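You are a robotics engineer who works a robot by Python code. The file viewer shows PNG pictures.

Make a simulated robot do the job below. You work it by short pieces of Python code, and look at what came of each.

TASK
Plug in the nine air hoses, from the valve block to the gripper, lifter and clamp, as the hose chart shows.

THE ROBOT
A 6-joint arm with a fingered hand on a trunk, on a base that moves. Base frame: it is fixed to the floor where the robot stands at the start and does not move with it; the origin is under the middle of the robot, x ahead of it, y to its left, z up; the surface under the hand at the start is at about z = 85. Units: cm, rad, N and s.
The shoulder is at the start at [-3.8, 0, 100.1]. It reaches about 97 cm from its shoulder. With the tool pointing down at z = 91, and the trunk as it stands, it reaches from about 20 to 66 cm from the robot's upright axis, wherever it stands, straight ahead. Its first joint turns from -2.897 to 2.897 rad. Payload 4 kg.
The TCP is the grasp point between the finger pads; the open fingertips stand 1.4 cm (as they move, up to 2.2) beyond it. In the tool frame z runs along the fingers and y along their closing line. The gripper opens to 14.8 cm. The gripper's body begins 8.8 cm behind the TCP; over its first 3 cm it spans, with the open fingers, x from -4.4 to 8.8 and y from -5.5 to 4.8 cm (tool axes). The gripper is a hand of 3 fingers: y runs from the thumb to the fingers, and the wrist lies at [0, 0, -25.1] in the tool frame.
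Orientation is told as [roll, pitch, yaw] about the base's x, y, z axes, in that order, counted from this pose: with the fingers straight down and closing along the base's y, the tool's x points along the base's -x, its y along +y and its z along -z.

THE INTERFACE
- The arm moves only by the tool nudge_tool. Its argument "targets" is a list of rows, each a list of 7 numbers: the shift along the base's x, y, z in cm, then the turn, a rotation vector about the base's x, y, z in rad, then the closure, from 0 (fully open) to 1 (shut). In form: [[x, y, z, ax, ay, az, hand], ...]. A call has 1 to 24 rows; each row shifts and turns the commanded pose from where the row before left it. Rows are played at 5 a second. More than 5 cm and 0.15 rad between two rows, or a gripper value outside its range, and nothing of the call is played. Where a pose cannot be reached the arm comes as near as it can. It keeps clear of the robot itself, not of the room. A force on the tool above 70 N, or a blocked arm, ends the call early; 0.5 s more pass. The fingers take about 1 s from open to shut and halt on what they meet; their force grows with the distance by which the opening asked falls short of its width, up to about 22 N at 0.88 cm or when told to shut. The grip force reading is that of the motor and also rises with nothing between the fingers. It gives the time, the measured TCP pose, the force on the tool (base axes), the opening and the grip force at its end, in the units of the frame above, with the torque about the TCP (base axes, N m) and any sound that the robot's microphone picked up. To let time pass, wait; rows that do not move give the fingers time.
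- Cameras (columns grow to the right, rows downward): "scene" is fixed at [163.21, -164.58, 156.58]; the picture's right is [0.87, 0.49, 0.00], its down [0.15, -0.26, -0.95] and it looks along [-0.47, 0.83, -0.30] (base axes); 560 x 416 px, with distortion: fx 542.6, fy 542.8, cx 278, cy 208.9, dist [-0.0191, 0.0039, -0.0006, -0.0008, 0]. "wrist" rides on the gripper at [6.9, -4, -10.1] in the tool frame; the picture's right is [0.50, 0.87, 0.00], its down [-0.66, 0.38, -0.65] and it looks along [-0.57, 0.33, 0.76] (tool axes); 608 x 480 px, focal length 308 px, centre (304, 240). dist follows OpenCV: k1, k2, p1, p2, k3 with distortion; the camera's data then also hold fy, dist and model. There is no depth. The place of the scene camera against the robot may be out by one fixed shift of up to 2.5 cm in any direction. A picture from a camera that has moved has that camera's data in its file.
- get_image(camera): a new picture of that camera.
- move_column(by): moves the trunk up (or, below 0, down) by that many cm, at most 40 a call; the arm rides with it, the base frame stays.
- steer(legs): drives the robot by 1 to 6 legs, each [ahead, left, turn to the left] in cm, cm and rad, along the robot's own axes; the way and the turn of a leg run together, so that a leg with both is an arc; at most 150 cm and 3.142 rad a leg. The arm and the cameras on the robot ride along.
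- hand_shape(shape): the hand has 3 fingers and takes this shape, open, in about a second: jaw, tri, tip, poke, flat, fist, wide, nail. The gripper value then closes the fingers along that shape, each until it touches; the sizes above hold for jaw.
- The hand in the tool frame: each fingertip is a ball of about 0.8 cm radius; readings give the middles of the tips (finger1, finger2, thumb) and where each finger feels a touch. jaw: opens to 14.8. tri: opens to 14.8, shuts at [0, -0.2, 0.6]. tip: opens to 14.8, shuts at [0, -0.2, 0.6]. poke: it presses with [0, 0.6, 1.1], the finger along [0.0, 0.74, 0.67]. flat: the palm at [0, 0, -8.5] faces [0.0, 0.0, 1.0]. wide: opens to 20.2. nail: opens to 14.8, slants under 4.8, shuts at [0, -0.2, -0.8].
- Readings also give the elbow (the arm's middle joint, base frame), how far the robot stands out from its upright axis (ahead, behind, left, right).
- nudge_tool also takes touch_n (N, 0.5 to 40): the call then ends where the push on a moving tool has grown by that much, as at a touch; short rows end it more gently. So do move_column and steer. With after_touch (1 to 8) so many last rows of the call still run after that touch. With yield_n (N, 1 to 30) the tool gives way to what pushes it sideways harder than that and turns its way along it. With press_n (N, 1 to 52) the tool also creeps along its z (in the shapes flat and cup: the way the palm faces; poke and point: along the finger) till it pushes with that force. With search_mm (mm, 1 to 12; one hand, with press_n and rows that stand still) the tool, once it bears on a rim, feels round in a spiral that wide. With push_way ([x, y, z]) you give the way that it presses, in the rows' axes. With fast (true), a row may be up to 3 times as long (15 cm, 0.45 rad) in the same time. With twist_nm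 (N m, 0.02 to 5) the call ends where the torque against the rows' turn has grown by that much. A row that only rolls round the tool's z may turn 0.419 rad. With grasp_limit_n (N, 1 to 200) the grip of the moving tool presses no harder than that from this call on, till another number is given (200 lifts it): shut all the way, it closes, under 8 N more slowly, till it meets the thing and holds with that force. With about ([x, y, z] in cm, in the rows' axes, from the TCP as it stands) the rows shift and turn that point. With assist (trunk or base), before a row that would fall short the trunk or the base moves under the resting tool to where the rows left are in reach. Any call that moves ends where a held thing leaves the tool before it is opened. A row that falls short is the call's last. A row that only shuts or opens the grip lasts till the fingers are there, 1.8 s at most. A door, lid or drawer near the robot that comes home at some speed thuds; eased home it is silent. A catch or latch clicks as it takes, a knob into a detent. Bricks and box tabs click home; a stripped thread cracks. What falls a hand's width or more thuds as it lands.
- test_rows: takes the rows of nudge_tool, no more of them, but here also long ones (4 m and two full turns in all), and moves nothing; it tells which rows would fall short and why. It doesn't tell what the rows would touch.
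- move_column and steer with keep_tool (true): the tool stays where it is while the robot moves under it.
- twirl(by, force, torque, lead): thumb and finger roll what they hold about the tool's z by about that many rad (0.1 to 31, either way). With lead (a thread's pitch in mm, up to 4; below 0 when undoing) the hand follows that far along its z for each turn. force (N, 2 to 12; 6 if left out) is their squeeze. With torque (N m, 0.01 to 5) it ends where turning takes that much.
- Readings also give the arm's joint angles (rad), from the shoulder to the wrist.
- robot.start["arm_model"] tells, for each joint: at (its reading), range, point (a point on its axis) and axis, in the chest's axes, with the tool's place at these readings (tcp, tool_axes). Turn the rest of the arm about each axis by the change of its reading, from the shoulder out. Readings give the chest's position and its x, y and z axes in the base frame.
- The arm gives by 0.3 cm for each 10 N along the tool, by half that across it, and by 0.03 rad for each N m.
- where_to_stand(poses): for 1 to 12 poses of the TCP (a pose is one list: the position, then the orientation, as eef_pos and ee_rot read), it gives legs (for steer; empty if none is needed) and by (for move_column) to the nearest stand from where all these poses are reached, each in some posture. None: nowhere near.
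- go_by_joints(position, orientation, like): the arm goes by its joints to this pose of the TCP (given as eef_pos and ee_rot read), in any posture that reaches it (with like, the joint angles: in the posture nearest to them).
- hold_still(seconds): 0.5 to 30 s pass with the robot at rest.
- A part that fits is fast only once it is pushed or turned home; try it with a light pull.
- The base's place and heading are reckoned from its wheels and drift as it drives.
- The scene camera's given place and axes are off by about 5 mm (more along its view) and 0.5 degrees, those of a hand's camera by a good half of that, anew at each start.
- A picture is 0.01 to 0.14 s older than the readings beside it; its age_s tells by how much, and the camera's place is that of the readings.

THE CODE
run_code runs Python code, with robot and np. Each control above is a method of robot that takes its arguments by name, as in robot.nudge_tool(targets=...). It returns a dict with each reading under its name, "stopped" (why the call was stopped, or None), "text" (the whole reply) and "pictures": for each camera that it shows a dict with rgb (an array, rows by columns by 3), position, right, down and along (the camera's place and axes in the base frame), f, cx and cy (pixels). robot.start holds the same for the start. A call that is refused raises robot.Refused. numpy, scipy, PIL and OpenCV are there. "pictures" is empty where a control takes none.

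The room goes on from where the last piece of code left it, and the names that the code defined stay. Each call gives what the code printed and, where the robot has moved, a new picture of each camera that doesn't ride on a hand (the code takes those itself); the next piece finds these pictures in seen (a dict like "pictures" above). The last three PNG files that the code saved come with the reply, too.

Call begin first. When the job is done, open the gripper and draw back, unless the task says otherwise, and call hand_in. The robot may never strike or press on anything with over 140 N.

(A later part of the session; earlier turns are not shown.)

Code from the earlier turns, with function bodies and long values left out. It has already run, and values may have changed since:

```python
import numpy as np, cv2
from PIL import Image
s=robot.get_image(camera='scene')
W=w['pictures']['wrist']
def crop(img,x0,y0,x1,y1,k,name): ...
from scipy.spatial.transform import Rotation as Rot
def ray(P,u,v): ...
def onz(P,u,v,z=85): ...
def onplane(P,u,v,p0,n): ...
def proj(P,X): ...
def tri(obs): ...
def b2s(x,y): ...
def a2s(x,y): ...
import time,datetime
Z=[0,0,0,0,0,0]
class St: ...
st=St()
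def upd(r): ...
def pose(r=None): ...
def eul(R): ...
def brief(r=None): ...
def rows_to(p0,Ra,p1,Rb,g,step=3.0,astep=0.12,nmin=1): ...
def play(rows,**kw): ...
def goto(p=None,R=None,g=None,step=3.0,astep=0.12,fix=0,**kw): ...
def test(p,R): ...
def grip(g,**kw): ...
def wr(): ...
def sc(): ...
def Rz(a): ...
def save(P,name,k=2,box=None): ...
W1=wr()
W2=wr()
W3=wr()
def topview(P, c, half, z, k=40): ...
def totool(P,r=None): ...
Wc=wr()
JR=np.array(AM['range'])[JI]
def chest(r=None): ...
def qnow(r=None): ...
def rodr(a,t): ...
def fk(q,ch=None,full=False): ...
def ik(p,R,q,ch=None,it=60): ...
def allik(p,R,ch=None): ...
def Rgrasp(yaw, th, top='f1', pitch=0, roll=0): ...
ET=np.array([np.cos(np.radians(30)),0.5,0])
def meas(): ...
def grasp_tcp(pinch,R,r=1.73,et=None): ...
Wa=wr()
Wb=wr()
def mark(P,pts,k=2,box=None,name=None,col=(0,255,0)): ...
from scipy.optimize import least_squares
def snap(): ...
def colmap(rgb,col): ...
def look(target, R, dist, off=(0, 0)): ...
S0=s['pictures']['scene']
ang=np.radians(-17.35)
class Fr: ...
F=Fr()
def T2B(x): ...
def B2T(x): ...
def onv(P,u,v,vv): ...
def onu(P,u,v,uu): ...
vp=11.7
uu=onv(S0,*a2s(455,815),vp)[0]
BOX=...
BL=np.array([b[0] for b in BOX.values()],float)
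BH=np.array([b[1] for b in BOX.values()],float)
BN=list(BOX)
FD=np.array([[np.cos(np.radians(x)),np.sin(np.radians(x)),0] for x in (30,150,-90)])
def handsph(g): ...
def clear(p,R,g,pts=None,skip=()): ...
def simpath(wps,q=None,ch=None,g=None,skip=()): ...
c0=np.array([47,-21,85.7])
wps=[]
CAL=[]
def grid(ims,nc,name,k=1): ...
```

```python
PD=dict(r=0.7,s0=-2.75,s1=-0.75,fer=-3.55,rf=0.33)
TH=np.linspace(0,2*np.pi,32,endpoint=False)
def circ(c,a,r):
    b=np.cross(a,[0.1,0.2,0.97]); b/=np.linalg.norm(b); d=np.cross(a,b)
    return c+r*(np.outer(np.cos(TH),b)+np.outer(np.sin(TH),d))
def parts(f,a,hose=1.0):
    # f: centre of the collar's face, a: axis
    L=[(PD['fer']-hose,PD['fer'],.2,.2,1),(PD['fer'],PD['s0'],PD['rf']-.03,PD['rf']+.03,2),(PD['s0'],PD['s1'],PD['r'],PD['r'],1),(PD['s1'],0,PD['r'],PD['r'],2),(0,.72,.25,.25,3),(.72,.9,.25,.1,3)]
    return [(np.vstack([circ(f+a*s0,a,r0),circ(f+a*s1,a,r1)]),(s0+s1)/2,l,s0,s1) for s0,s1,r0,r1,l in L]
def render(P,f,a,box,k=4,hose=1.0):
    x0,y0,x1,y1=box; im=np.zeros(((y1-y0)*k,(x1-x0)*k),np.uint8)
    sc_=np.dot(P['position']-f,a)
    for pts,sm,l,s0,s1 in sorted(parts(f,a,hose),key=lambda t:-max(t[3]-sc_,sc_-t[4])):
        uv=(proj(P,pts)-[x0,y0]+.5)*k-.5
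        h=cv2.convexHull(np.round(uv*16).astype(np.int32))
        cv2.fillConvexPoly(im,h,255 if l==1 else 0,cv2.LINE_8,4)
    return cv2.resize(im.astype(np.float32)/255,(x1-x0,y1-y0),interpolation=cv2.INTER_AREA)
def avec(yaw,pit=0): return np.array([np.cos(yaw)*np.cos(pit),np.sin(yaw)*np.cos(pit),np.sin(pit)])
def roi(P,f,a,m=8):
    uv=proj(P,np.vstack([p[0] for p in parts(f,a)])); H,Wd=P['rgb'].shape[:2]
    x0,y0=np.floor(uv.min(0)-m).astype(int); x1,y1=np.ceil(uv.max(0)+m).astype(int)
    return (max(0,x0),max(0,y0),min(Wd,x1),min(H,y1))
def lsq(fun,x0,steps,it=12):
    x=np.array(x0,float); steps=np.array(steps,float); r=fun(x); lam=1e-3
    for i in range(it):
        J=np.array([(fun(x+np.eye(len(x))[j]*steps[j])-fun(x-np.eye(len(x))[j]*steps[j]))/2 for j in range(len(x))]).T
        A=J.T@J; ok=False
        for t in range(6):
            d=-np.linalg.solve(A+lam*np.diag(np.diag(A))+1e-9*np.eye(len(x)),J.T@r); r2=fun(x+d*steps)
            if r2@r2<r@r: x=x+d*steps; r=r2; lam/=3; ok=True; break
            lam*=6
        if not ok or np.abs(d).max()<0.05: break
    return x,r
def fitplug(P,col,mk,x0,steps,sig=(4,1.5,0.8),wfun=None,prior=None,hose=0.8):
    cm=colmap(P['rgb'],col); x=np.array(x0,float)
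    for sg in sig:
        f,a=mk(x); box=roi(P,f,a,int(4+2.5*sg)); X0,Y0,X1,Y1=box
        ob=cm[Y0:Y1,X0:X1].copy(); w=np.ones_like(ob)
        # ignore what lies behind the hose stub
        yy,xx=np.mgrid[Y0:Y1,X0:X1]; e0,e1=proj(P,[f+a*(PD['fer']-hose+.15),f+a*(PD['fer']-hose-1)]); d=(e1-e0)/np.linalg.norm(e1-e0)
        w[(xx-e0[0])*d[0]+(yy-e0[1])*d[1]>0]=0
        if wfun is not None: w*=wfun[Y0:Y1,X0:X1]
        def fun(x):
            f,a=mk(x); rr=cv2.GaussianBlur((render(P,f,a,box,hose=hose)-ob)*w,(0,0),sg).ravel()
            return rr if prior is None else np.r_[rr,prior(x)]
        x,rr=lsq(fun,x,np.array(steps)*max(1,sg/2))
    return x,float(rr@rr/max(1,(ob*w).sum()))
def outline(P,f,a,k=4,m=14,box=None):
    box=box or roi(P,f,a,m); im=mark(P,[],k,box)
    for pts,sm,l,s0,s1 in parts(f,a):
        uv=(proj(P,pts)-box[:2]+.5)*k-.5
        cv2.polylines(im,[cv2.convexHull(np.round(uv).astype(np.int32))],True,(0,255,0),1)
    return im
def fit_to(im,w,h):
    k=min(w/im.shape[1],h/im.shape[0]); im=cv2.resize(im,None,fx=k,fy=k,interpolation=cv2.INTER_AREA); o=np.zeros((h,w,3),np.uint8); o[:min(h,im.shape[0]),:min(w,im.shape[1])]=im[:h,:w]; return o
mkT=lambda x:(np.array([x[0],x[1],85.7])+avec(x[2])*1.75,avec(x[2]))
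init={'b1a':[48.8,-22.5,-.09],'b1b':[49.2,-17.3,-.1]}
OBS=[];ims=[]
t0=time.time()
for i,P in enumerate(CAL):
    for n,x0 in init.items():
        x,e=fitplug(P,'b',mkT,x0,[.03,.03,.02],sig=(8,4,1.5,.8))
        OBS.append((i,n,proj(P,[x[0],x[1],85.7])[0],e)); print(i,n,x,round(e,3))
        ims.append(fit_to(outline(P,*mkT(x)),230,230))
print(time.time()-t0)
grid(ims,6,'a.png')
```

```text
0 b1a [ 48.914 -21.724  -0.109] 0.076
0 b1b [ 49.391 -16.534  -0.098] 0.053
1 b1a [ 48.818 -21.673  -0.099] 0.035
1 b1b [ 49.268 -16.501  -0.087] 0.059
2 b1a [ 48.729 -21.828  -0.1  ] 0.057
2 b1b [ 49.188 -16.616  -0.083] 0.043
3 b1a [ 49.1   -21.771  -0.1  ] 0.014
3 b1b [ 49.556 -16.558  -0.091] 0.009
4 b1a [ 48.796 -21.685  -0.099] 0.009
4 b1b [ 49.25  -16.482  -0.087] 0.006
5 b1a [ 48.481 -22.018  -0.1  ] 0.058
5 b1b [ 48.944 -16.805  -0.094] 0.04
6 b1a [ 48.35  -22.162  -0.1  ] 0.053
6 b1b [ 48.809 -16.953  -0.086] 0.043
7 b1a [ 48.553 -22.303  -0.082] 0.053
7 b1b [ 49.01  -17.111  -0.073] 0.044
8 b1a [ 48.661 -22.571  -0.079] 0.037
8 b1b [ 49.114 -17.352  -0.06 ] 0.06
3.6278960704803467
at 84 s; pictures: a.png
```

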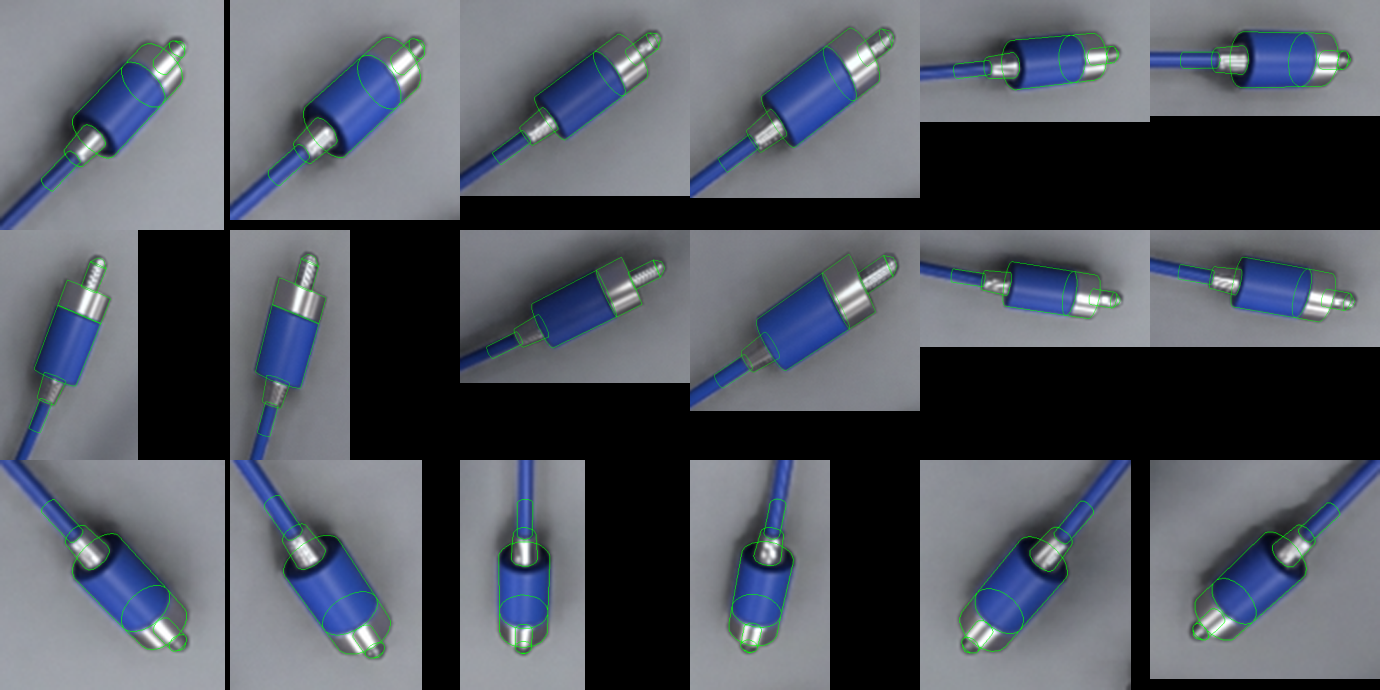

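```python
CN=np.mean([P['R'].T@(P['position']-P['p']) for P in CAL],0); print(CN)
FKo=np.mean([P['pfk']-P['p'] for P in CAL],0); print(FKo)
CNR=Rot.from_matrix([P['R'].T@np.c_[P['right'],P['down'],P['along']] for P in CAL]).mean().as_matrix(); print(CNR)
VIEWS=list(CAL)+[W,W1,W2,W3,Wa]
init={'b1a':([48.8,-22.1,-.09],'b'),'b1b':([49.2,-16.9,-.1],'b'),'r2a':([56.3,-16.,1.2],'r'),'r2b':([61.4,-16.5,1.2],'r')}
OBS=[]
vis={'b1a':range(14),'b1b':[0,1,2,3,4,5,6,7,8,9,10,11,13],'r2a':[2,7,9,10,11,12],'r2b':[7,9,10,12]}
ims=[]
for n,(x0,col) in init.items():
    for i in vis[n]:
        P=VIEWS[i]
        x,e=fitplug(P,col,mkT,x0,[.03,.03,.02],sig=(8,4,1.5,.8))
        if e<0.12: OBS.append((i,n,proj(P,[x[0],x[1],85.7])[0],e))
        else: print('skip',i,n,x,e)
names=list(init)
def camfix(P,x,dp=0):
    raw=P.get('raw',P); C=np.c_[raw['right'],raw['down'],raw['along']]; pos=raw['position']
    if 'p' in P: pos=(pos+P['p']+P['R']@CN+P['pfk']-FKo+P['R']@CN)/3
    C2=C@Rot.from_rotvec(x[3:6]).as_matrix()
    Q=dict(P); Q.update(position=pos+C@x[:3]+dp,right=C2[:,0],down=C2[:,1],along=C2[:,2],f=307.5*(1+x[6])); return Q
def res(x):
    pts={n:np.r_[x[7+2*j:9+2*j],85.7] for j,n in enumerate(names)}; dps=x[15:].reshape(-1,3)
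    r=[(proj(camfix(VIEWS[i],x,dps[i]),pts[n])[0]-uv)/0.4 for i,n,uv,e in OBS]
    return np.r_[np.ravel(r),x[:3]/0.3,x[3:6]/0.006,x[6]/0.003,(dps/np.array([.045]*9+[.07]*5)[:,None]).ravel()]
x0=np.r_[np.zeros(7),np.ravel([init[n][0][:2] for n in names]),np.zeros(3*len(VIEWS))]
sol=least_squares(res,x0); XC=sol.x[:7]; print(XC,sol.x[7:15],sol.cost,len(OBS)); print(np.sqrt(np.diag(np.linalg.inv(sol.jac.T@sol.jac)))[:7])
print(sol.x[15:].reshape(-1,3)); print('tool-frame offset',CNR@XC[:3])
def toolcam(P,x=None):
    x=XC if x is None else x
    C2=CNR@Rot.from_rotvec(x[3:6]).as_matrix(); Q=dict(P); Q.update(position=CN+CNR@x[:3],right=C2[:,0],down=C2[:,1],along=C2[:,2],f=307.5*(1+x[6])); return Q
def balls(P,tips,k=3,box=(130,130,480,330),r=0.8):
    Q=toolcam(P); im=mark(Q,tips,k,box)
    for t in tips:
        d=t-Q['position']; d/=np.linalg.norm(d); uv=(proj(Q,circ(t,d,r))-box[:2]+.5)*k-.5
        cv2.polylines(im,[np.round(uv).astype(np.int32)],True,(0,255,0),1)
    return im
grid([balls(Wb,FD*2.41+[0,0,.6]),balls(Wc,FD*1.52+[0,0,.6])],1,'a.png')
```

```text
[  6.856  -3.928 -10.101]
[0.041 0.019 0.144]
[[ 0.5   -0.655 -0.566]
 [ 0.866  0.378  0.326]
 [ 0.    -0.654  0.757]]
skip 13 b1a [ 49.598 -23.128  -0.812] 715.587646484375
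[ 0.248  0.273  0.054  0.001  0.001 -0.004 -0.   ] [ 48.86  -22.133  49.3   -16.889  56.657 -16.062  61.873 -16.588] 11.354627066537427 36
[0.058 0.049 0.089 0.002 0.003 0.003 0.003]
[[-0.06  -0.018 -0.026]
 [ 0.004 -0.041  0.016]
 [-0.022 -0.01  -0.   ]
 [ 0.021 -0.009  0.001]
 [ 0.013 -0.012 -0.002]
 [ 0.048  0.08  -0.026]
 [ 0.026  0.008  0.005]
 [-0.006 -0.022 -0.011]
 [ 0.018 -0.013 -0.002]
 [-0.011  0.032  0.036]
 [-0.05   0.04  -0.01 ]
 [ 0.007  0.015 -0.015]
 [ 0.038 -0.072 -0.059]
 [-0.085  0.075 -0.035]]
tool-frame offset [-0.085  0.336 -0.138]
at 84 s; pictures: a.png
```

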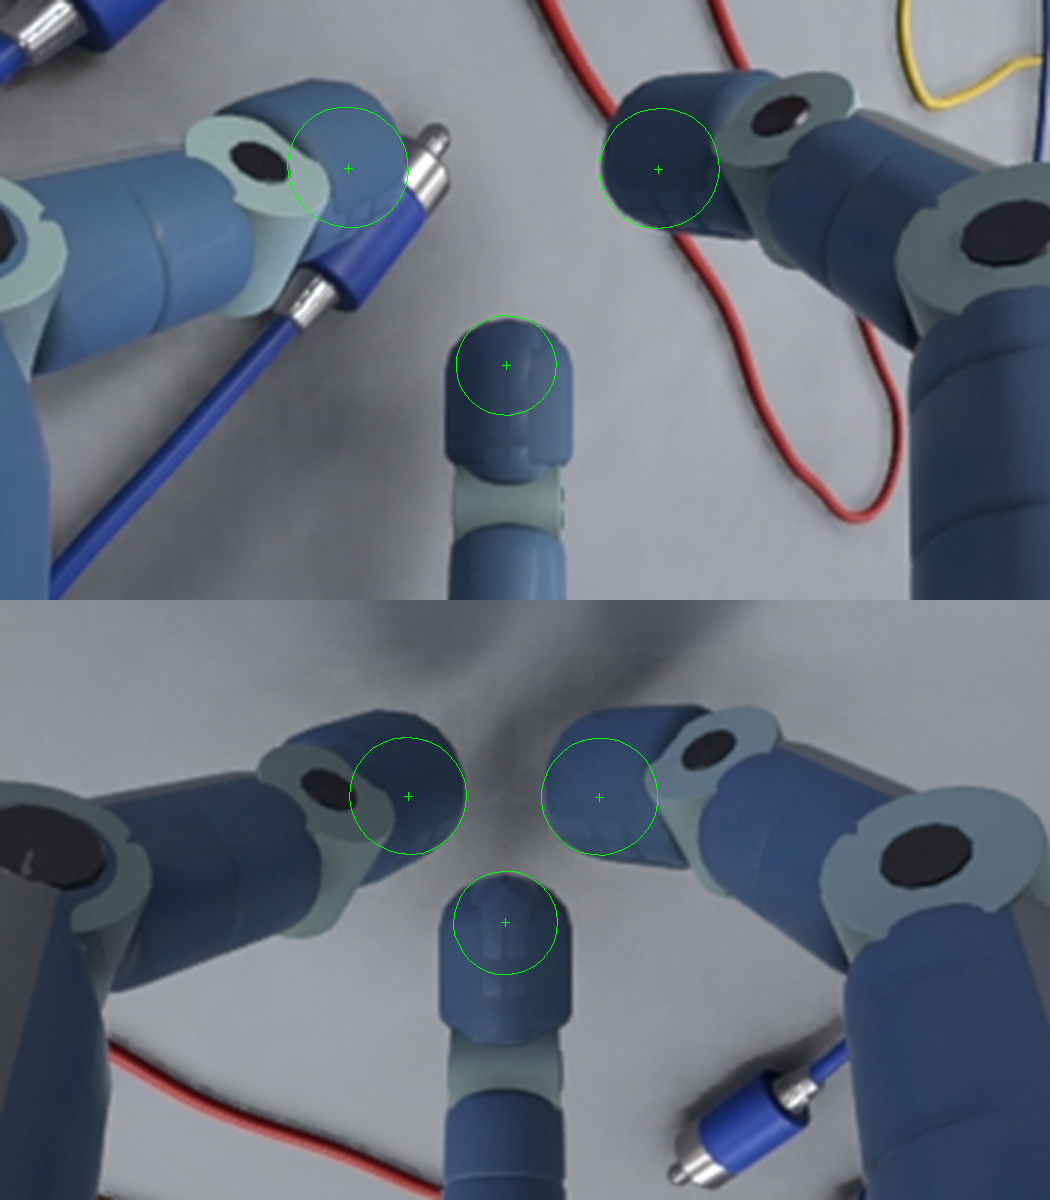

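```python
_snap0=snap
def snap(): return camfix(_snap0(),XC)
def mpose():
    p,R=pose(); return (p+fk(qnow())[0]-FKo)/2,R
def goto(p=None,R=None,g=None,step=3.0,astep=0.12,fix=0,**kw):
    p0,Ra=mpose()
    p=p0 if p is None else np.array(p,float); R=Ra if R is None else R
    if g is not None: st.g=g
    r=play(rows_to(p0,Ra,p,R,st.g,step,astep),**kw)
    for i in range(fix):
        if r['stopped']: break
        p0,Ra=mpose()
        if np.linalg.norm(p0-p)<0.1 and np.linalg.norm(Rot.from_matrix(R@Ra.T).as_rotvec())<0.006: break
        r=play(rows_to(p0,Ra,p,R,st.g,step,astep),**kw)
    return r
def rel(d,n=1,rv=(0,0,0),**kw):
    return upd(robot.nudge_tool(targets=[list(map(float,np.r_[np.array(d)/n,np.array(rv)/n,st.g]))]*n,**kw))
def run(wps,step=3,astep=0.12,minc=1.0,skip=(),fix=0):
    sp=simpath(wps,skip=skip)
    assert sp['err']<0.3 and sp['margin']>0.02 and sp['maxstep']<0.7 and sp['cl'][0]>minc, sp
    for i,(p,R) in enumerate(wps):
        r=goto(p,R,step=step,astep=astep,fix=fix if i==len(wps)-1 else 0)
        assert not r['stopped'], r['text']
    return sp
yaw=-0.1; a=avec(yaw); pinch=np.array([48.86,-22.13,85.85])-a*0.35
Rg=Rgrasp(yaw,np.radians(55)); pg=grasp_tcp(pinch,Rg)
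grip(0.82)
print(run([([44,-24,94],Rgrasp(1.3,0)),([44,-24,94],Rgrasp(-.1,0)),(pg+[-1,0,6],Rg),(pg+[0,0,2],Rg)],fix=1))
brief()
r=rel([0,0,-2.4],8,touch_n=1.5); brief(); print(r['fingertips'],mpose()[0]-pg)
P=snap(); mark(P,[],name='a.png')
```

```text
{'q': array([ 0.58,  0.26,  2.26,  2.34,  0.65, -1.6 ]), 'maxstep': 0.24, 'margin': 0.3, 'err': 0.01, 'min5': 0.4, 'cl': (1.89, 'tip1', 'table')}
t 95.0 p [48.54, -22.06, 88.97] rot [0.617, 0.79, -2.457] F [0.1, 0.1, -0.6] w 2.61 gf 0.0 | None []
t 97.1 p [48.59, -22.1, 87.12] rot [0.617, 0.79, -2.457] F [0.1, 0.9, -0.3] w 2.61 gf 0.0 | stopped in row 8: the force on the tool changed by as much as was asked; the commanded pose now lies on the row's line, as far along as the tool got ['touch: [-, -, [-0.5, -2.23, 1.53]]', "stopped in row 8: the force on the tool changed by as much as was asked; the commanded pose now lies on the row's line, as far along as the tool got"]
[[1.71, 1.07, 0.56], [-1.75, 1.0, 0.61], [-0.01, -2.15, 0.54]] [0.047 0.008 0.202]
at 97 s; pictures: scene, a.png
```

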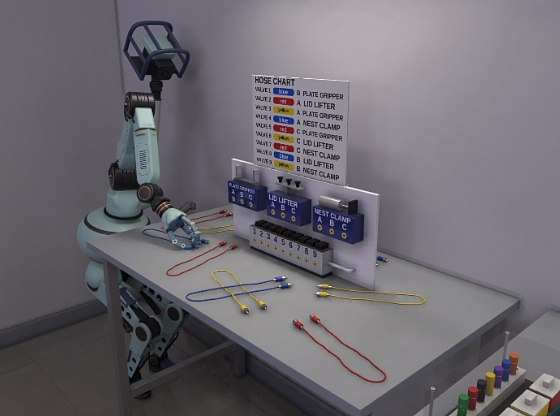

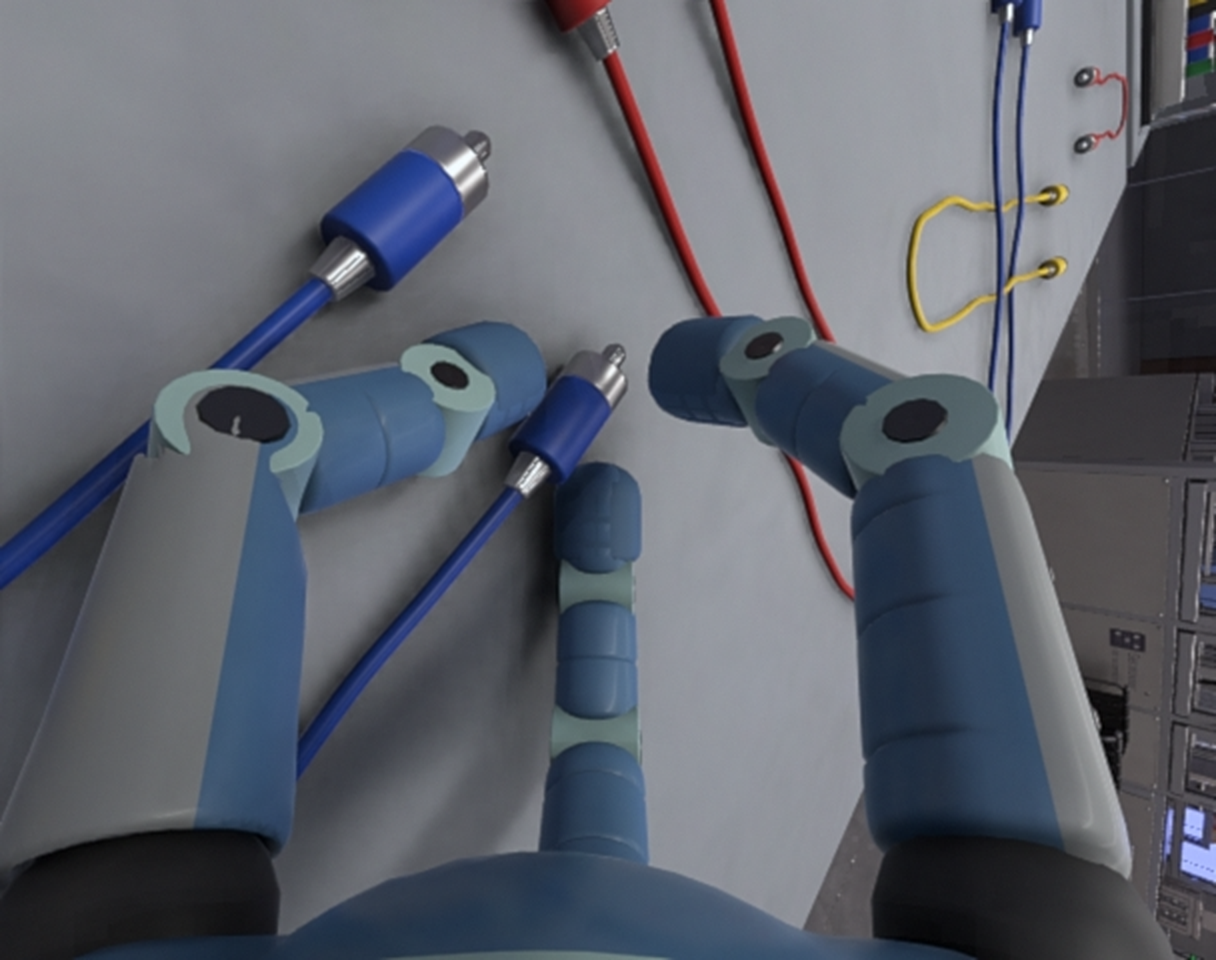

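```python
def fb(r=None):
    r=r or st.r; t=np.array(r['fingertips']); print('r',np.hypot(t[:,0],t[:,1]),'z',t[:,2],'w',r['gripper_width'],'gf',r['finger_force'],'F',r['force'],'touch',r.get('touch'),[l for l in r['text'].split('\n') if 'sound' in l or 'hear' in l],r['stopped'])
BX=(200,120,400,300)
ims=[]
st.g=0.9
r=rel([0,0,-0.1],1,grasp_limit_n=8); fb(); ims.append(mark(snap(),[],3,BX))
r=grip(1.0); fb(); ims.append(mark(snap(),[],3,BX))
r=rel([0,0,0],3); fb(); 
r=rel([0,0,1.5],3); fb(); ims.append(mark(snap(),[],3,BX))
r=rel([0,0,3],3); fb(); ims.append(mark(snap(),[],3,BX))
grid(ims,2,'a.png')
```

```text
r [1.405 1.534 1.53 ] z [0.51 0.59 0.63] w 1.75 gf 5.8 F [0.5, 0.4, -0.3] touch [None, [-1.02, 0.2, 0.58], [-0.41, -1.01, 0.6]] [] None
r [0.597 1.426 1.35 ] z [0.13 0.53 0.52] w 1.42 gf 7.6 F [0.5, 0.8, 0.0] touch [None, [-0.97, 0.31, 0.64], [-0.41, -0.95, 0.59]] [] None
r [0.539 1.454 1.53 ] z [0.05 0.51 0.53] w 1.57 gf 7.5 F [0.8, 0.1, -0.5] touch [None, [-1.04, 0.18, 0.6], [-0.41, -1.05, 0.54]] [] None
r [0.539 1.454 1.53 ] z [0.05 0.51 0.53] w 1.56 gf 7.1 F [-0.3, 0.4, -0.1] touch [None, [-1.0, 0.22, 0.66], [-0.47, -1.12, 0.6]] [] None
r [0.354 1.467 1.37 ] z [0.08 0.59 0.54] w 1.51 gf 8.1 F [0.3, 0.0, -0.5] touch [None, [-1.21, 0.2, 0.64], [-0.39, -0.98, 0.59]] [] None
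at 101 s; pictures: scene, a.png
```

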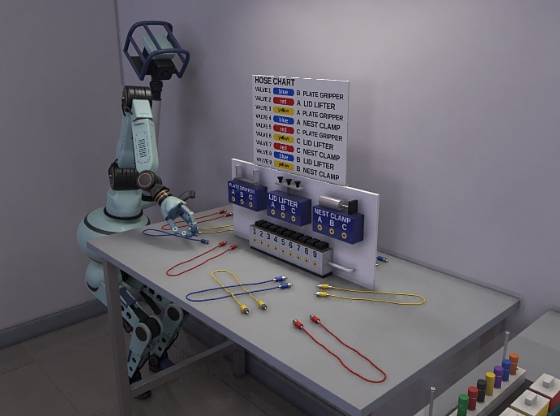

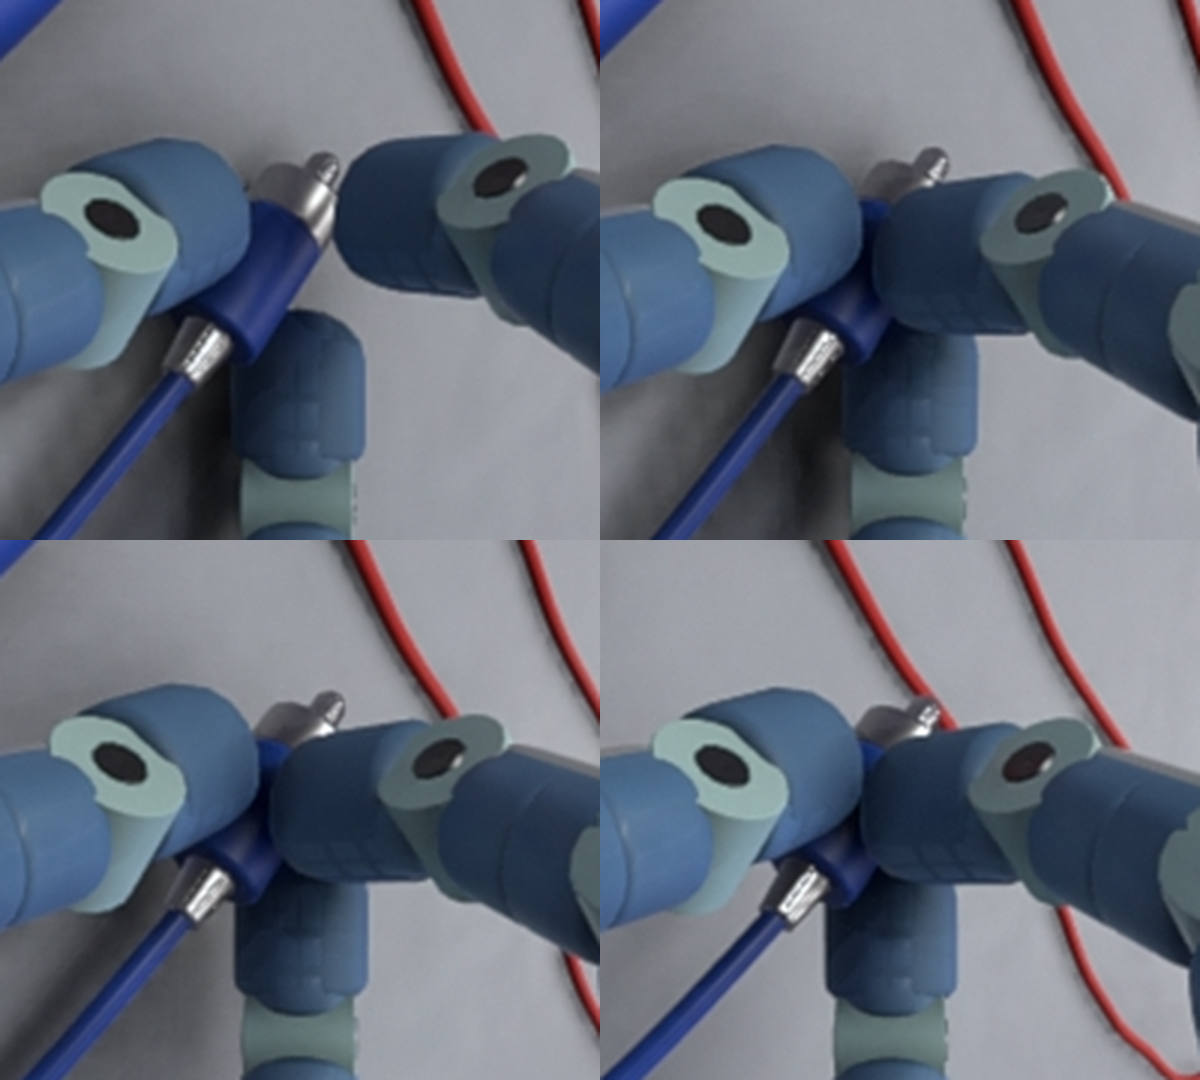

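```python
BX=(235,140,355,270)
ims=[];HP=[]
def shot():
    P=snap(); HP.append(P); ims.append(mark(P,[],4,BX)); fb()
shot()
r=rel([0,0,0],4,grasp_limit_n=15); shot()
r=rel([0,0,0],4,grasp_limit_n=200); shot()
r=rel([0,0,4],3); shot()
r=rel([0,-3,4],3); shot()
r=upd(robot.hold_still(seconds=5)); shot()
grid(ims,3,'a.png')
S=sc(); save(S,'c.png',8,(120,160,240,260))
```

```text
r [0.354 1.467 1.37 ] z [0.08 0.59 0.54] w 1.51 gf 8.1 F [0.3, 0.0, -0.5] touch [None, [-1.21, 0.2, 0.64], [-0.39, -0.98, 0.59]] [] None
r [0.796 0.868 0.891] z [0.69 0.63 0.63] w 0.01 gf 1.8 F [0.0, -0.6, 0.8] touch None [] stopped in row 4: the held thing left the tool; the commanded pose is now the measured one
r [0.613 0.472 0.56 ] z [0.57 0.55 0.5 ] w 0.01 gf 21.8 F [0.7, -0.3, 0.0] touch None [] None
r [0.613 0.472 0.56 ] z [0.57 0.55 0.5 ] w 0.01 gf 22.6 F [-1.0, -0.2, -0.3] touch None [] None
r [0.613 0.472 0.56 ] z [0.57 0.55 0.5 ] w 0.01 gf 22.6 F [0.2, 0.4, -0.5] touch None [] None
r [0.613 0.472 0.56 ] z [0.57 0.55 0.5 ] w 0.01 gf 22.3 F [0.5, -1.6, 0.1] touch None [] None
at 110 s; pictures: scene, a.png, c.png
```

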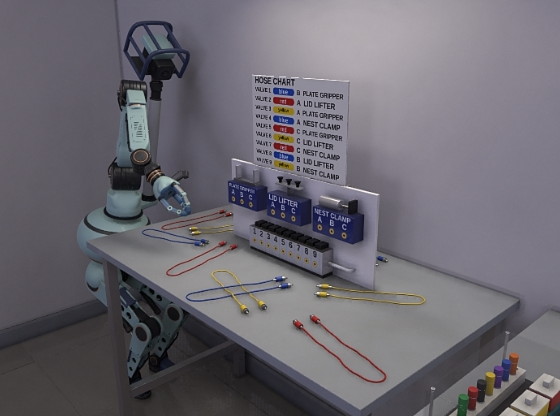

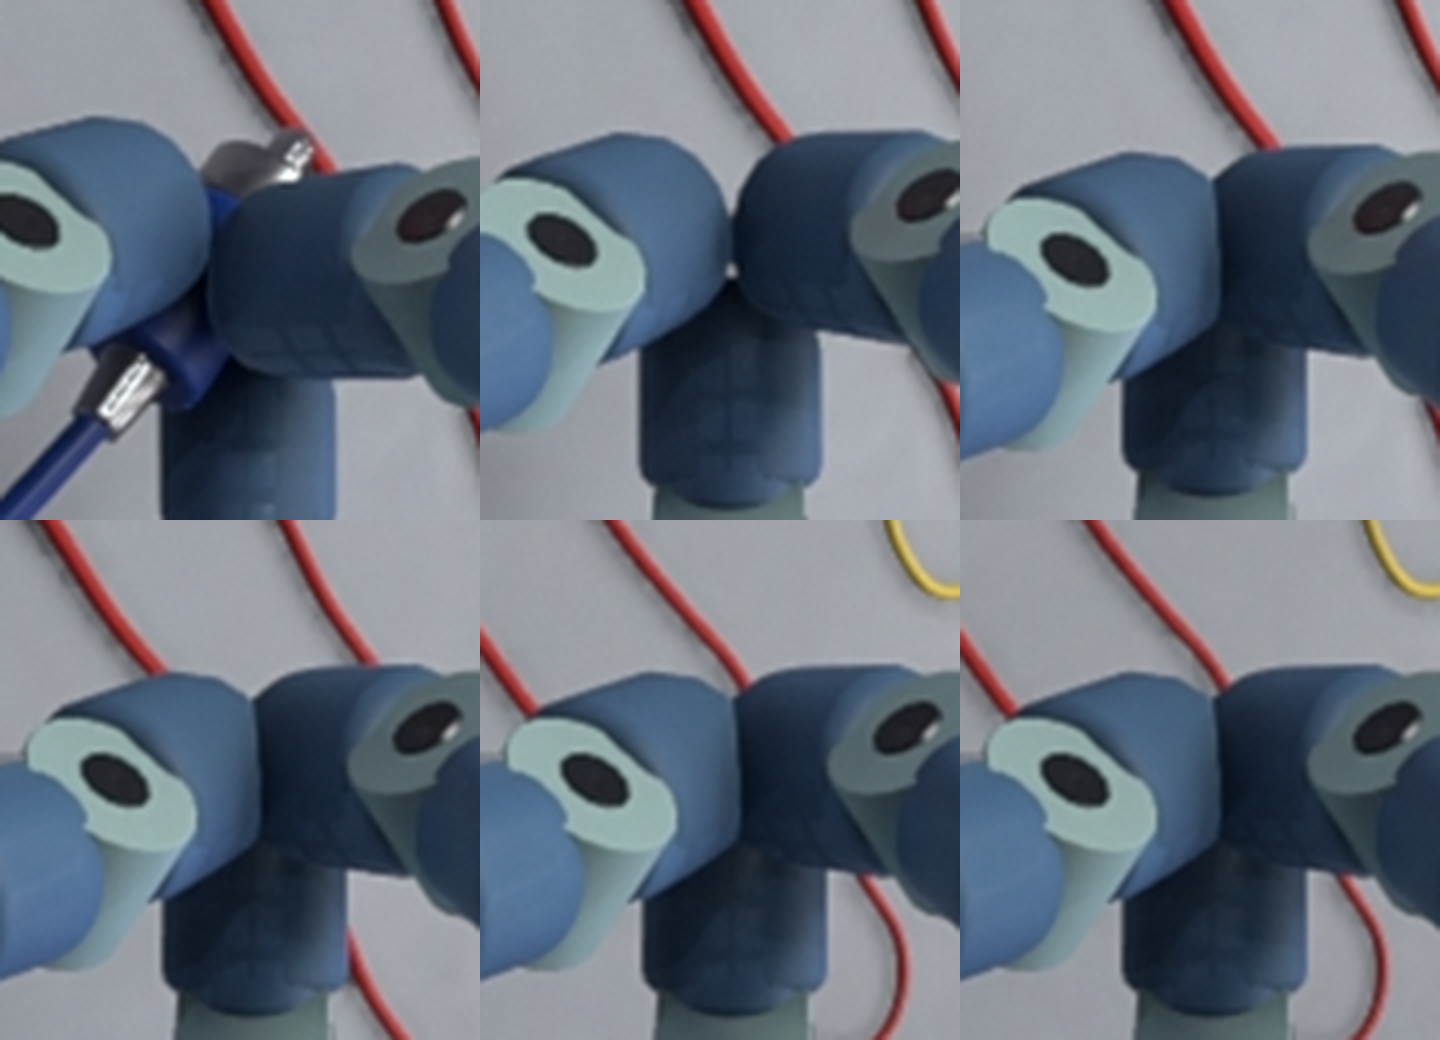

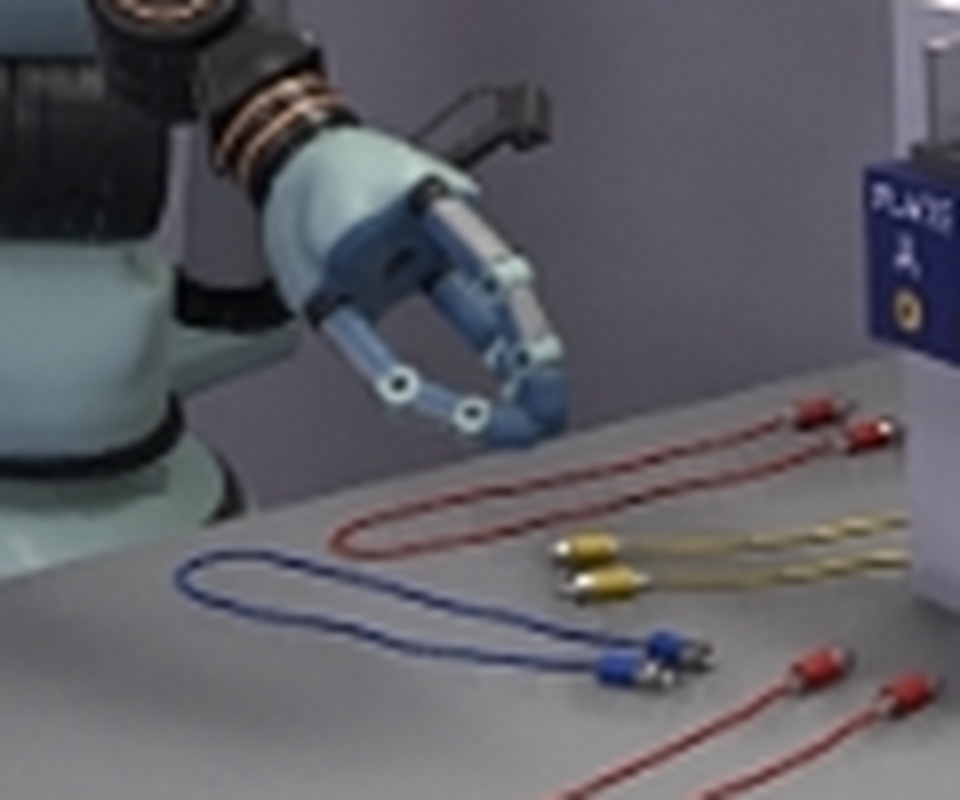

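```python
def fingermask(P,grow=0.15):
    Q=toolcam(P); im=np.ones(P['rgb'].shape[:2],np.uint8)
    for d,t in zip(FD,P['tips']):
        r=max(0.3,np.dot(t,d)); rj=np.interp(r,[0.5,2.25,8.2],[2.0,3.5,8.2]); rk=np.interp(r,[0.5,2.25,8.2],[4.5,5.6,7.1]); zk=np.interp(r,[2.25,8.2],[-3.75,-4.4])
        ch_=[(d*r+[0,0,t[2]],.88),(d*rj+[0,0,-1.1],1.05),(d*rk+[0,0,zk],1.15),(d*4.2+[0,0,-8],1.1)]
        cs=[]
        for c,ra in ch_:
            v=c-Q['position']; v/=np.linalg.norm(v); cc=circ(c,v,ra+grow); cc=cc[(cc-Q['position'])@Q['along']>0.5]; cs.append(proj(Q,cc))
        for i in range(3): cv2.fillConvexPoly(im,cv2.convexHull(np.clip(np.vstack(cs[i:i+2]),-3000,3000).astype(np.int32)),0)
    im[425:]=0
    return im.astype(np.float32)
def blobs(P,col,near=None,rad=None):
    # sleeve candidates lying on the table: returns (x,y,yaw) guesses
    cm=(colmap(P['rgb'],col)>0.5).astype(np.uint8)*(fingermask(P)>0)
    cm=cv2.morphologyEx(cm.astype(np.uint8),cv2.MORPH_CLOSE,np.ones((2,2),np.uint8))
    dt=cv2.distanceTransform(cm,cv2.DIST_L2,5); mx=cv2.dilate(dt,np.ones((9,9))); out=[]
    ys,xs=np.where((dt==mx)&(dt>=2.5))
    for y,x in sorted(zip(ys,xs),key=lambda t:-dt[t]):
        if ray(P,x,y)[2]>-0.15: continue
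        X=onz(P,x,y,85.7); z=np.dot(X-P['position'],P['along']); rr=dt[y,x]*z/P['f']
        if rr<0.47 or rr>1.3: continue
        if near is not None and np.linalg.norm(X[:2]-np.array(near)[:2])>rad: continue
        if any(np.linalg.norm(X-o)<1.5 for o in out): continue
        out.append(X)
    return out
def locate(P,col,X,yaw=None):
    fm=fingermask(P); best=None
    if yaw is None:
        cm=colmap(P['rgb'],col); sc_=[]
        for y in np.arange(0,2*np.pi,0.2):
            pts=np.array([[X[0],X[1],85.65]+avec(y)*s_ for s_ in (-2.1,-2.4,-2.7,-3,-.8,.8,1.4,2.2)]); uv=proj(P,pts).astype(np.float32)
            v=cv2.remap(cv2.GaussianBlur(cm,(0,0),1.5),uv[None,:,0],uv[None,:,1],cv2.INTER_LINEAR)[0]; sc_.append((v[:6].sum()-v[6:].sum(),y))
        yaw=max(sc_)[1]
    x,e=fitplug(P,col,mkT,[X[0],X[1],yaw],[.03,.03,.02],sig=(4,1.5,.8),wfun=fm)
    x[2]=(x[2]+np.pi)%(2*np.pi)-np.pi
    return x,e
grip(0.3)
run([(pg+[1,1,7],Rg)])
P=snap(); L=[locate(P,'b',X) for X in blobs(P,'b',[50,-20],8)]; print(L)
im=mark(P,[[x[0],x[1],85.7]+avec(x[2])*k for x,e in L for k in (0,2.65)]); fm=cv2.resize(fingermask(P),None,fx=2,fy=2); im[fm<.5]//=2; Image.fromarray(im).save('a.png')
```

```text
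[]
at 113 s; pictures: scene, a.png
```

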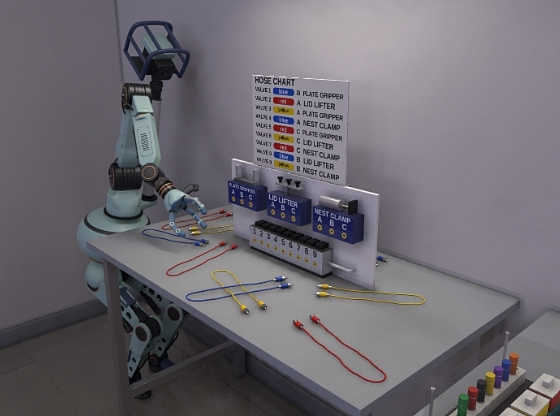

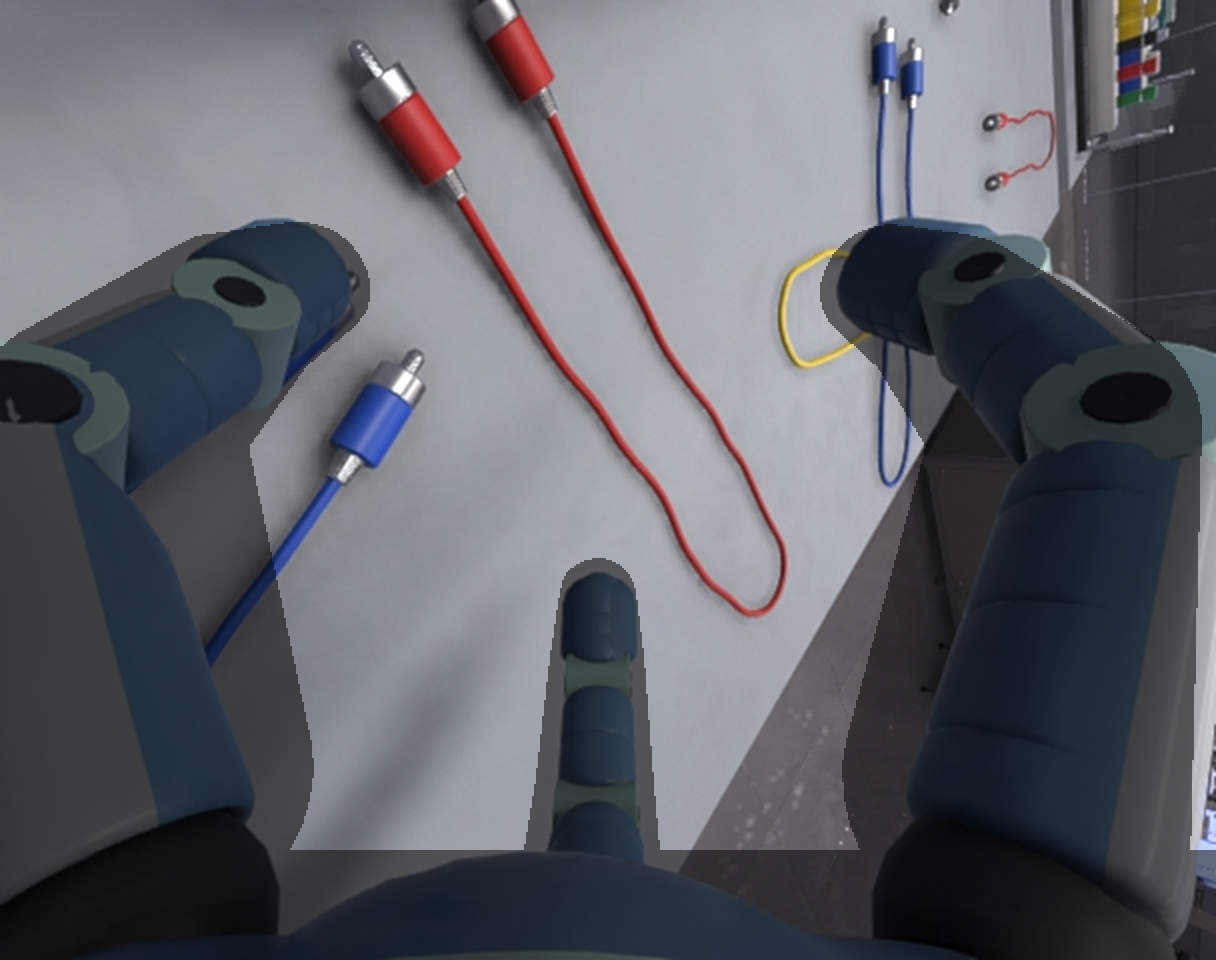

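```python
_cm0=colmap
def colmap(rgb,col):
    c=_cm0(rgb,col)
    return cv2.morphologyEx(c,cv2.MORPH_CLOSE,cv2.getStructuringElement(cv2.MORPH_ELLIPSE,(5,5)))
def blobs(P,col,near=None,rad=None):
    cm=(colmap(P['rgb'],col)>0.3).astype(np.uint8)*(fingermask(P,0)>0)
    dt=cv2.distanceTransform(cm.astype(np.uint8),cv2.DIST_L2,5); mx=cv2.dilate(dt,np.ones((9,9))); out=[]
    ys,xs=np.where((dt==mx)&(dt>=2.5))
    for y,x in sorted(zip(ys,xs),key=lambda t:-dt[t]):
        if ray(P,x,y)[2]>-0.15: continue
        X=onz(P,x,y,85.7); z=np.dot(X-P['position'],P['along']); rr=dt[y,x]*z/P['f']
        if rr<0.5 or rr>1.3: continue
        if near is not None and np.linalg.norm(X[:2]-np.array(near)[:2])>rad: continue
        if any(np.linalg.norm(X-o)<1.5 for o in out): continue
        out.append(X)
    return out
L=[locate(P,'b',X) for X in blobs(P,'b',[50,-20],8)]; print(L)
x=L[0][0]
def pickpose(x,th=55,back=0.35):
    Rg=Rgrasp(x[2],np.radians(th)); pinch=np.array([x[0],x[1],85.85])-avec(x[2])*back
    return grasp_tcp(pinch,Rg,1.5),Rg
pg,Rg=pickpose(x)
grip(0.82)
run([(pg+[0,0,2],Rg)],fix=1)
P=snap(); x2,e=locate(P,'b',[x[0],x[1]],x[2]); print(x2,e)
r=rel([0,0,-2.4],8,touch_n=1.5); print(mpose()[0]-pg); fb()
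BX=(235,140,355,270); ims=[];HP=[]
shot()
st.g=0.885; r=rel([0,0,0],1,grasp_limit_n=2); shot()
r=rel([0,0,-0.8],8,touch_n=5); print(mpose()[0]-pg); shot()
r=grip(1.0,grasp_limit_n=6); shot()
r=rel([0,0,1.0],3); shot()
r=upd(robot.hold_still(seconds=5)); shot()
grid(ims,3,'a.png')
```

```text
[(array([ 48.852, -20.012,   0.066]), 0.031719278544187546)]
[ 48.918 -19.965   0.075] 0.08062683790922165
[-0.024 -0.045  0.238]
r [2.022 2.026 2.11 ] z [0.68 0.59 0.67] w 2.57 gf 0.1 F [1.0, 0.5, 1.0] touch [None, None, [-0.43, -2.27, 1.51]] [] stopped in row 8: the force on the tool changed by as much as was asked; the commanded pose now lies on the row's line, as far along as the tool got
r [2.022 2.026 2.11 ] z [0.68 0.59 0.67] w 2.57 gf 0.1 F [1.0, 0.5, 1.0] touch [None, None, [-0.43, -2.27, 1.51]] [] stopped in row 8: the force on the tool changed by as much as was asked; the commanded pose now lies on the row's line, as far along as the tool got
r [1.376 1.578 1.751] z [0.39 0.56 0.56] w 2.13 gf 2.4 F [-0.3, 0.2, -1.1] touch [None, [-1.09, 0.15, 0.62], [-0.39, -1.16, 0.65]] [] None
[ 0.048 -0.035  0.016]
r [1.376 1.459 1.631] z [0.39 0.46 0.5 ] w 2.0 gf 2.5 F [-0.4, -0.4, 2.1] touch [None, [-1.14, 0.15, 0.49], [-0.4, -1.27, 0.95]] [] stopped in row 7: the force on the tool changed by as much as was asked; the commanded pose now lies on the row's line, as far along as the tool got
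r [0.882 1.459 1.47 ] z [0.16 0.46 0.39] w 1.68 gf 6.1 F [0.2, 0.1, 0.5] touch [None, [-0.96, 0.15, 0.67], [-0.29, -0.92, 0.54]] [] None
r [0.729 1.459 1.63 ] z [0.18 0.46 0.46] w 1.62 gf 6.1 F [-0.4, 0.3, 0.3] touch [None, [-0.96, 0.2, 0.58], [-0.28, -1.11, 0.62]] [] None
r [0.729 1.413 1.63 ] z [0.18 0.46 0.46] w 1.6 gf 5.8 F [0.4, 0.4, -0.7] touch [None, [-1.01, 0.15, 0.59], [-0.25, -1.12, 0.63]] [] None
at 129 s; pictures: scene, a.png
```

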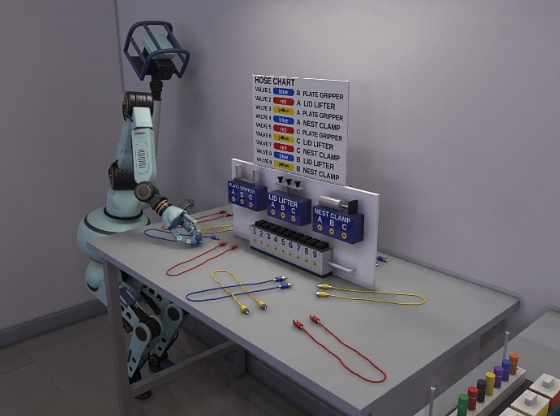

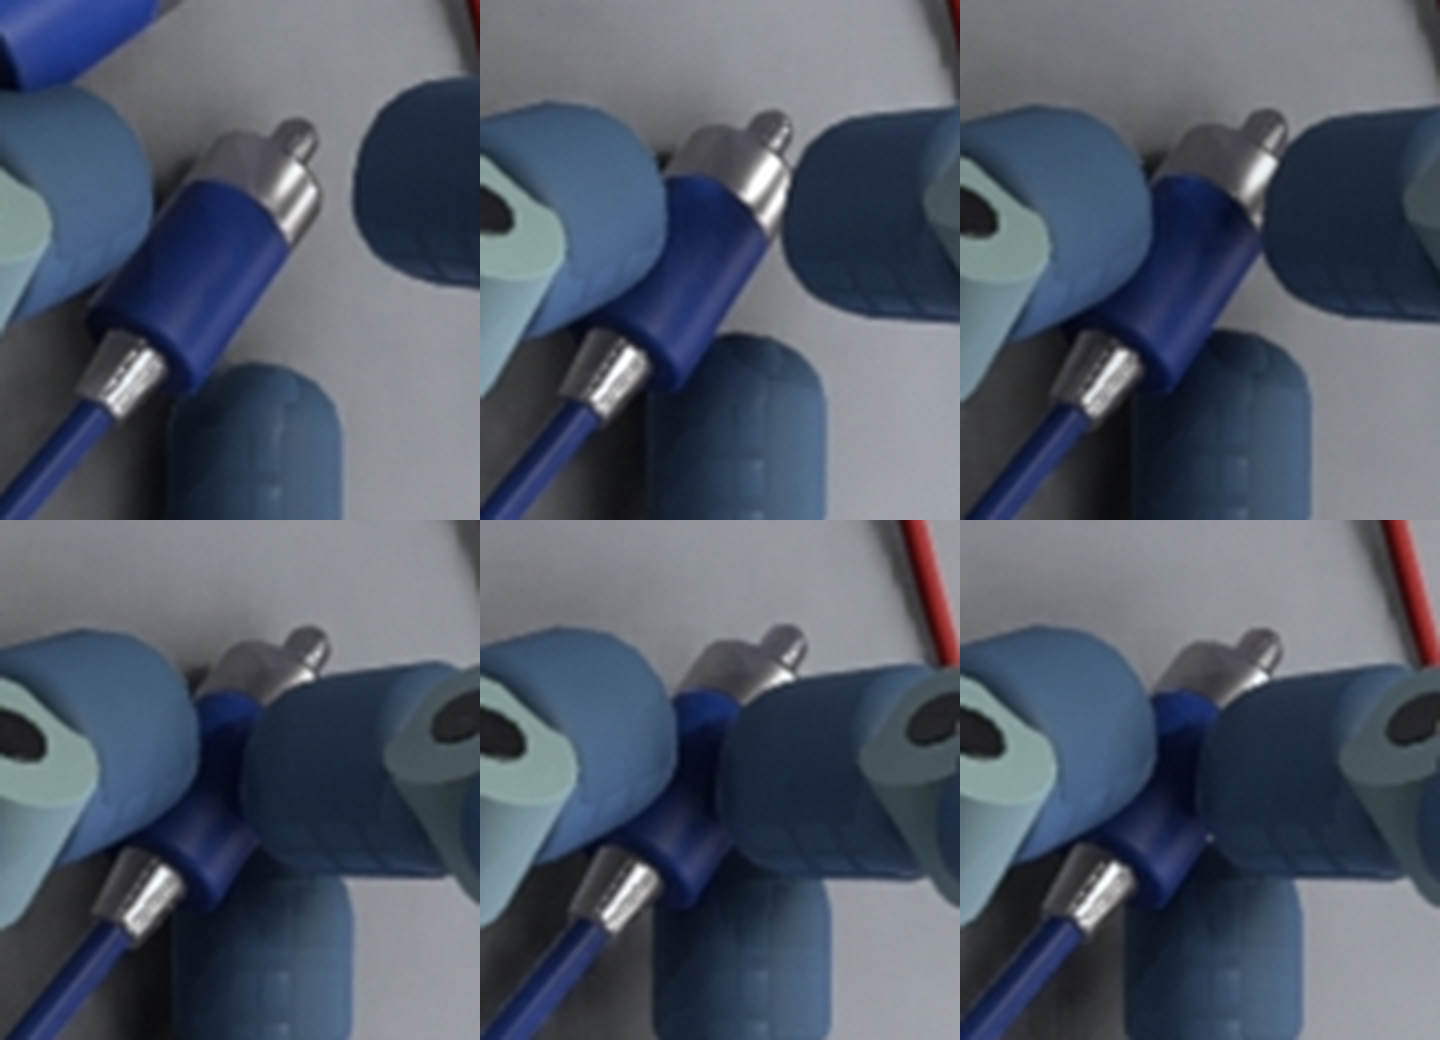

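```python
def handframe(th=55):
    Rg=Rgrasp(0,np.radians(th)); B=Rg.T  # columns: forward,left,up in tool frame
    o=-ET*0.75+np.array([0,0,0.55])
    return o,B
def mkH(x,th=55):
    o,B=handframe(th); a=B@avec(x[3],x[4]); c=o+B@np.array([0,x[1],x[2]])
    return c+a*x[0],a
def inhand(P,col,x0=(2.1,0,-.2,0,0),th=55,sig=(3,1.5,.8)):
    Q=toolcam(P); fm=fingermask(P,0.05)
    o,B=handframe(th); lat=np.dot((P['tips'][1]+P['tips'][2])/2-o,B[:,1])
    x,e=fitplug(Q,col,lambda x:mkH(x,th),x0,[.03,.03,.03,.02,.02],sig=sig,wfun=fm,prior=lambda x:np.array([(x[1]-lat)/0.06,x[3]/0.08]),hose=0.6)
    return x,e
ims=[]
for P in HP:
    x,e=inhand(P,'b'); print(x,e); ims.append(outline(toolcam(P),*mkH(x),box=BX))
grid(ims,3,'a.png')
```

```text
[ 2.119  0.019 -0.363 -0.001 -0.001] 0.02612991956928387
[ 2.165  0.031 -0.391  0.057 -0.002] 0.04474680373178541
[ 2.125  0.054 -0.131  0.046  0.023] 0.03453273761601525
[ 2.194 -0.002 -0.159  0.059  0.056] 0.06892259469447395
[ 2.163  0.072 -0.131  0.046  0.05 ] 0.07914069661243868
[ 2.152  0.092 -0.178  0.027  0.042] 0.06937343681558765
at 129 s; pictures: a.png
```

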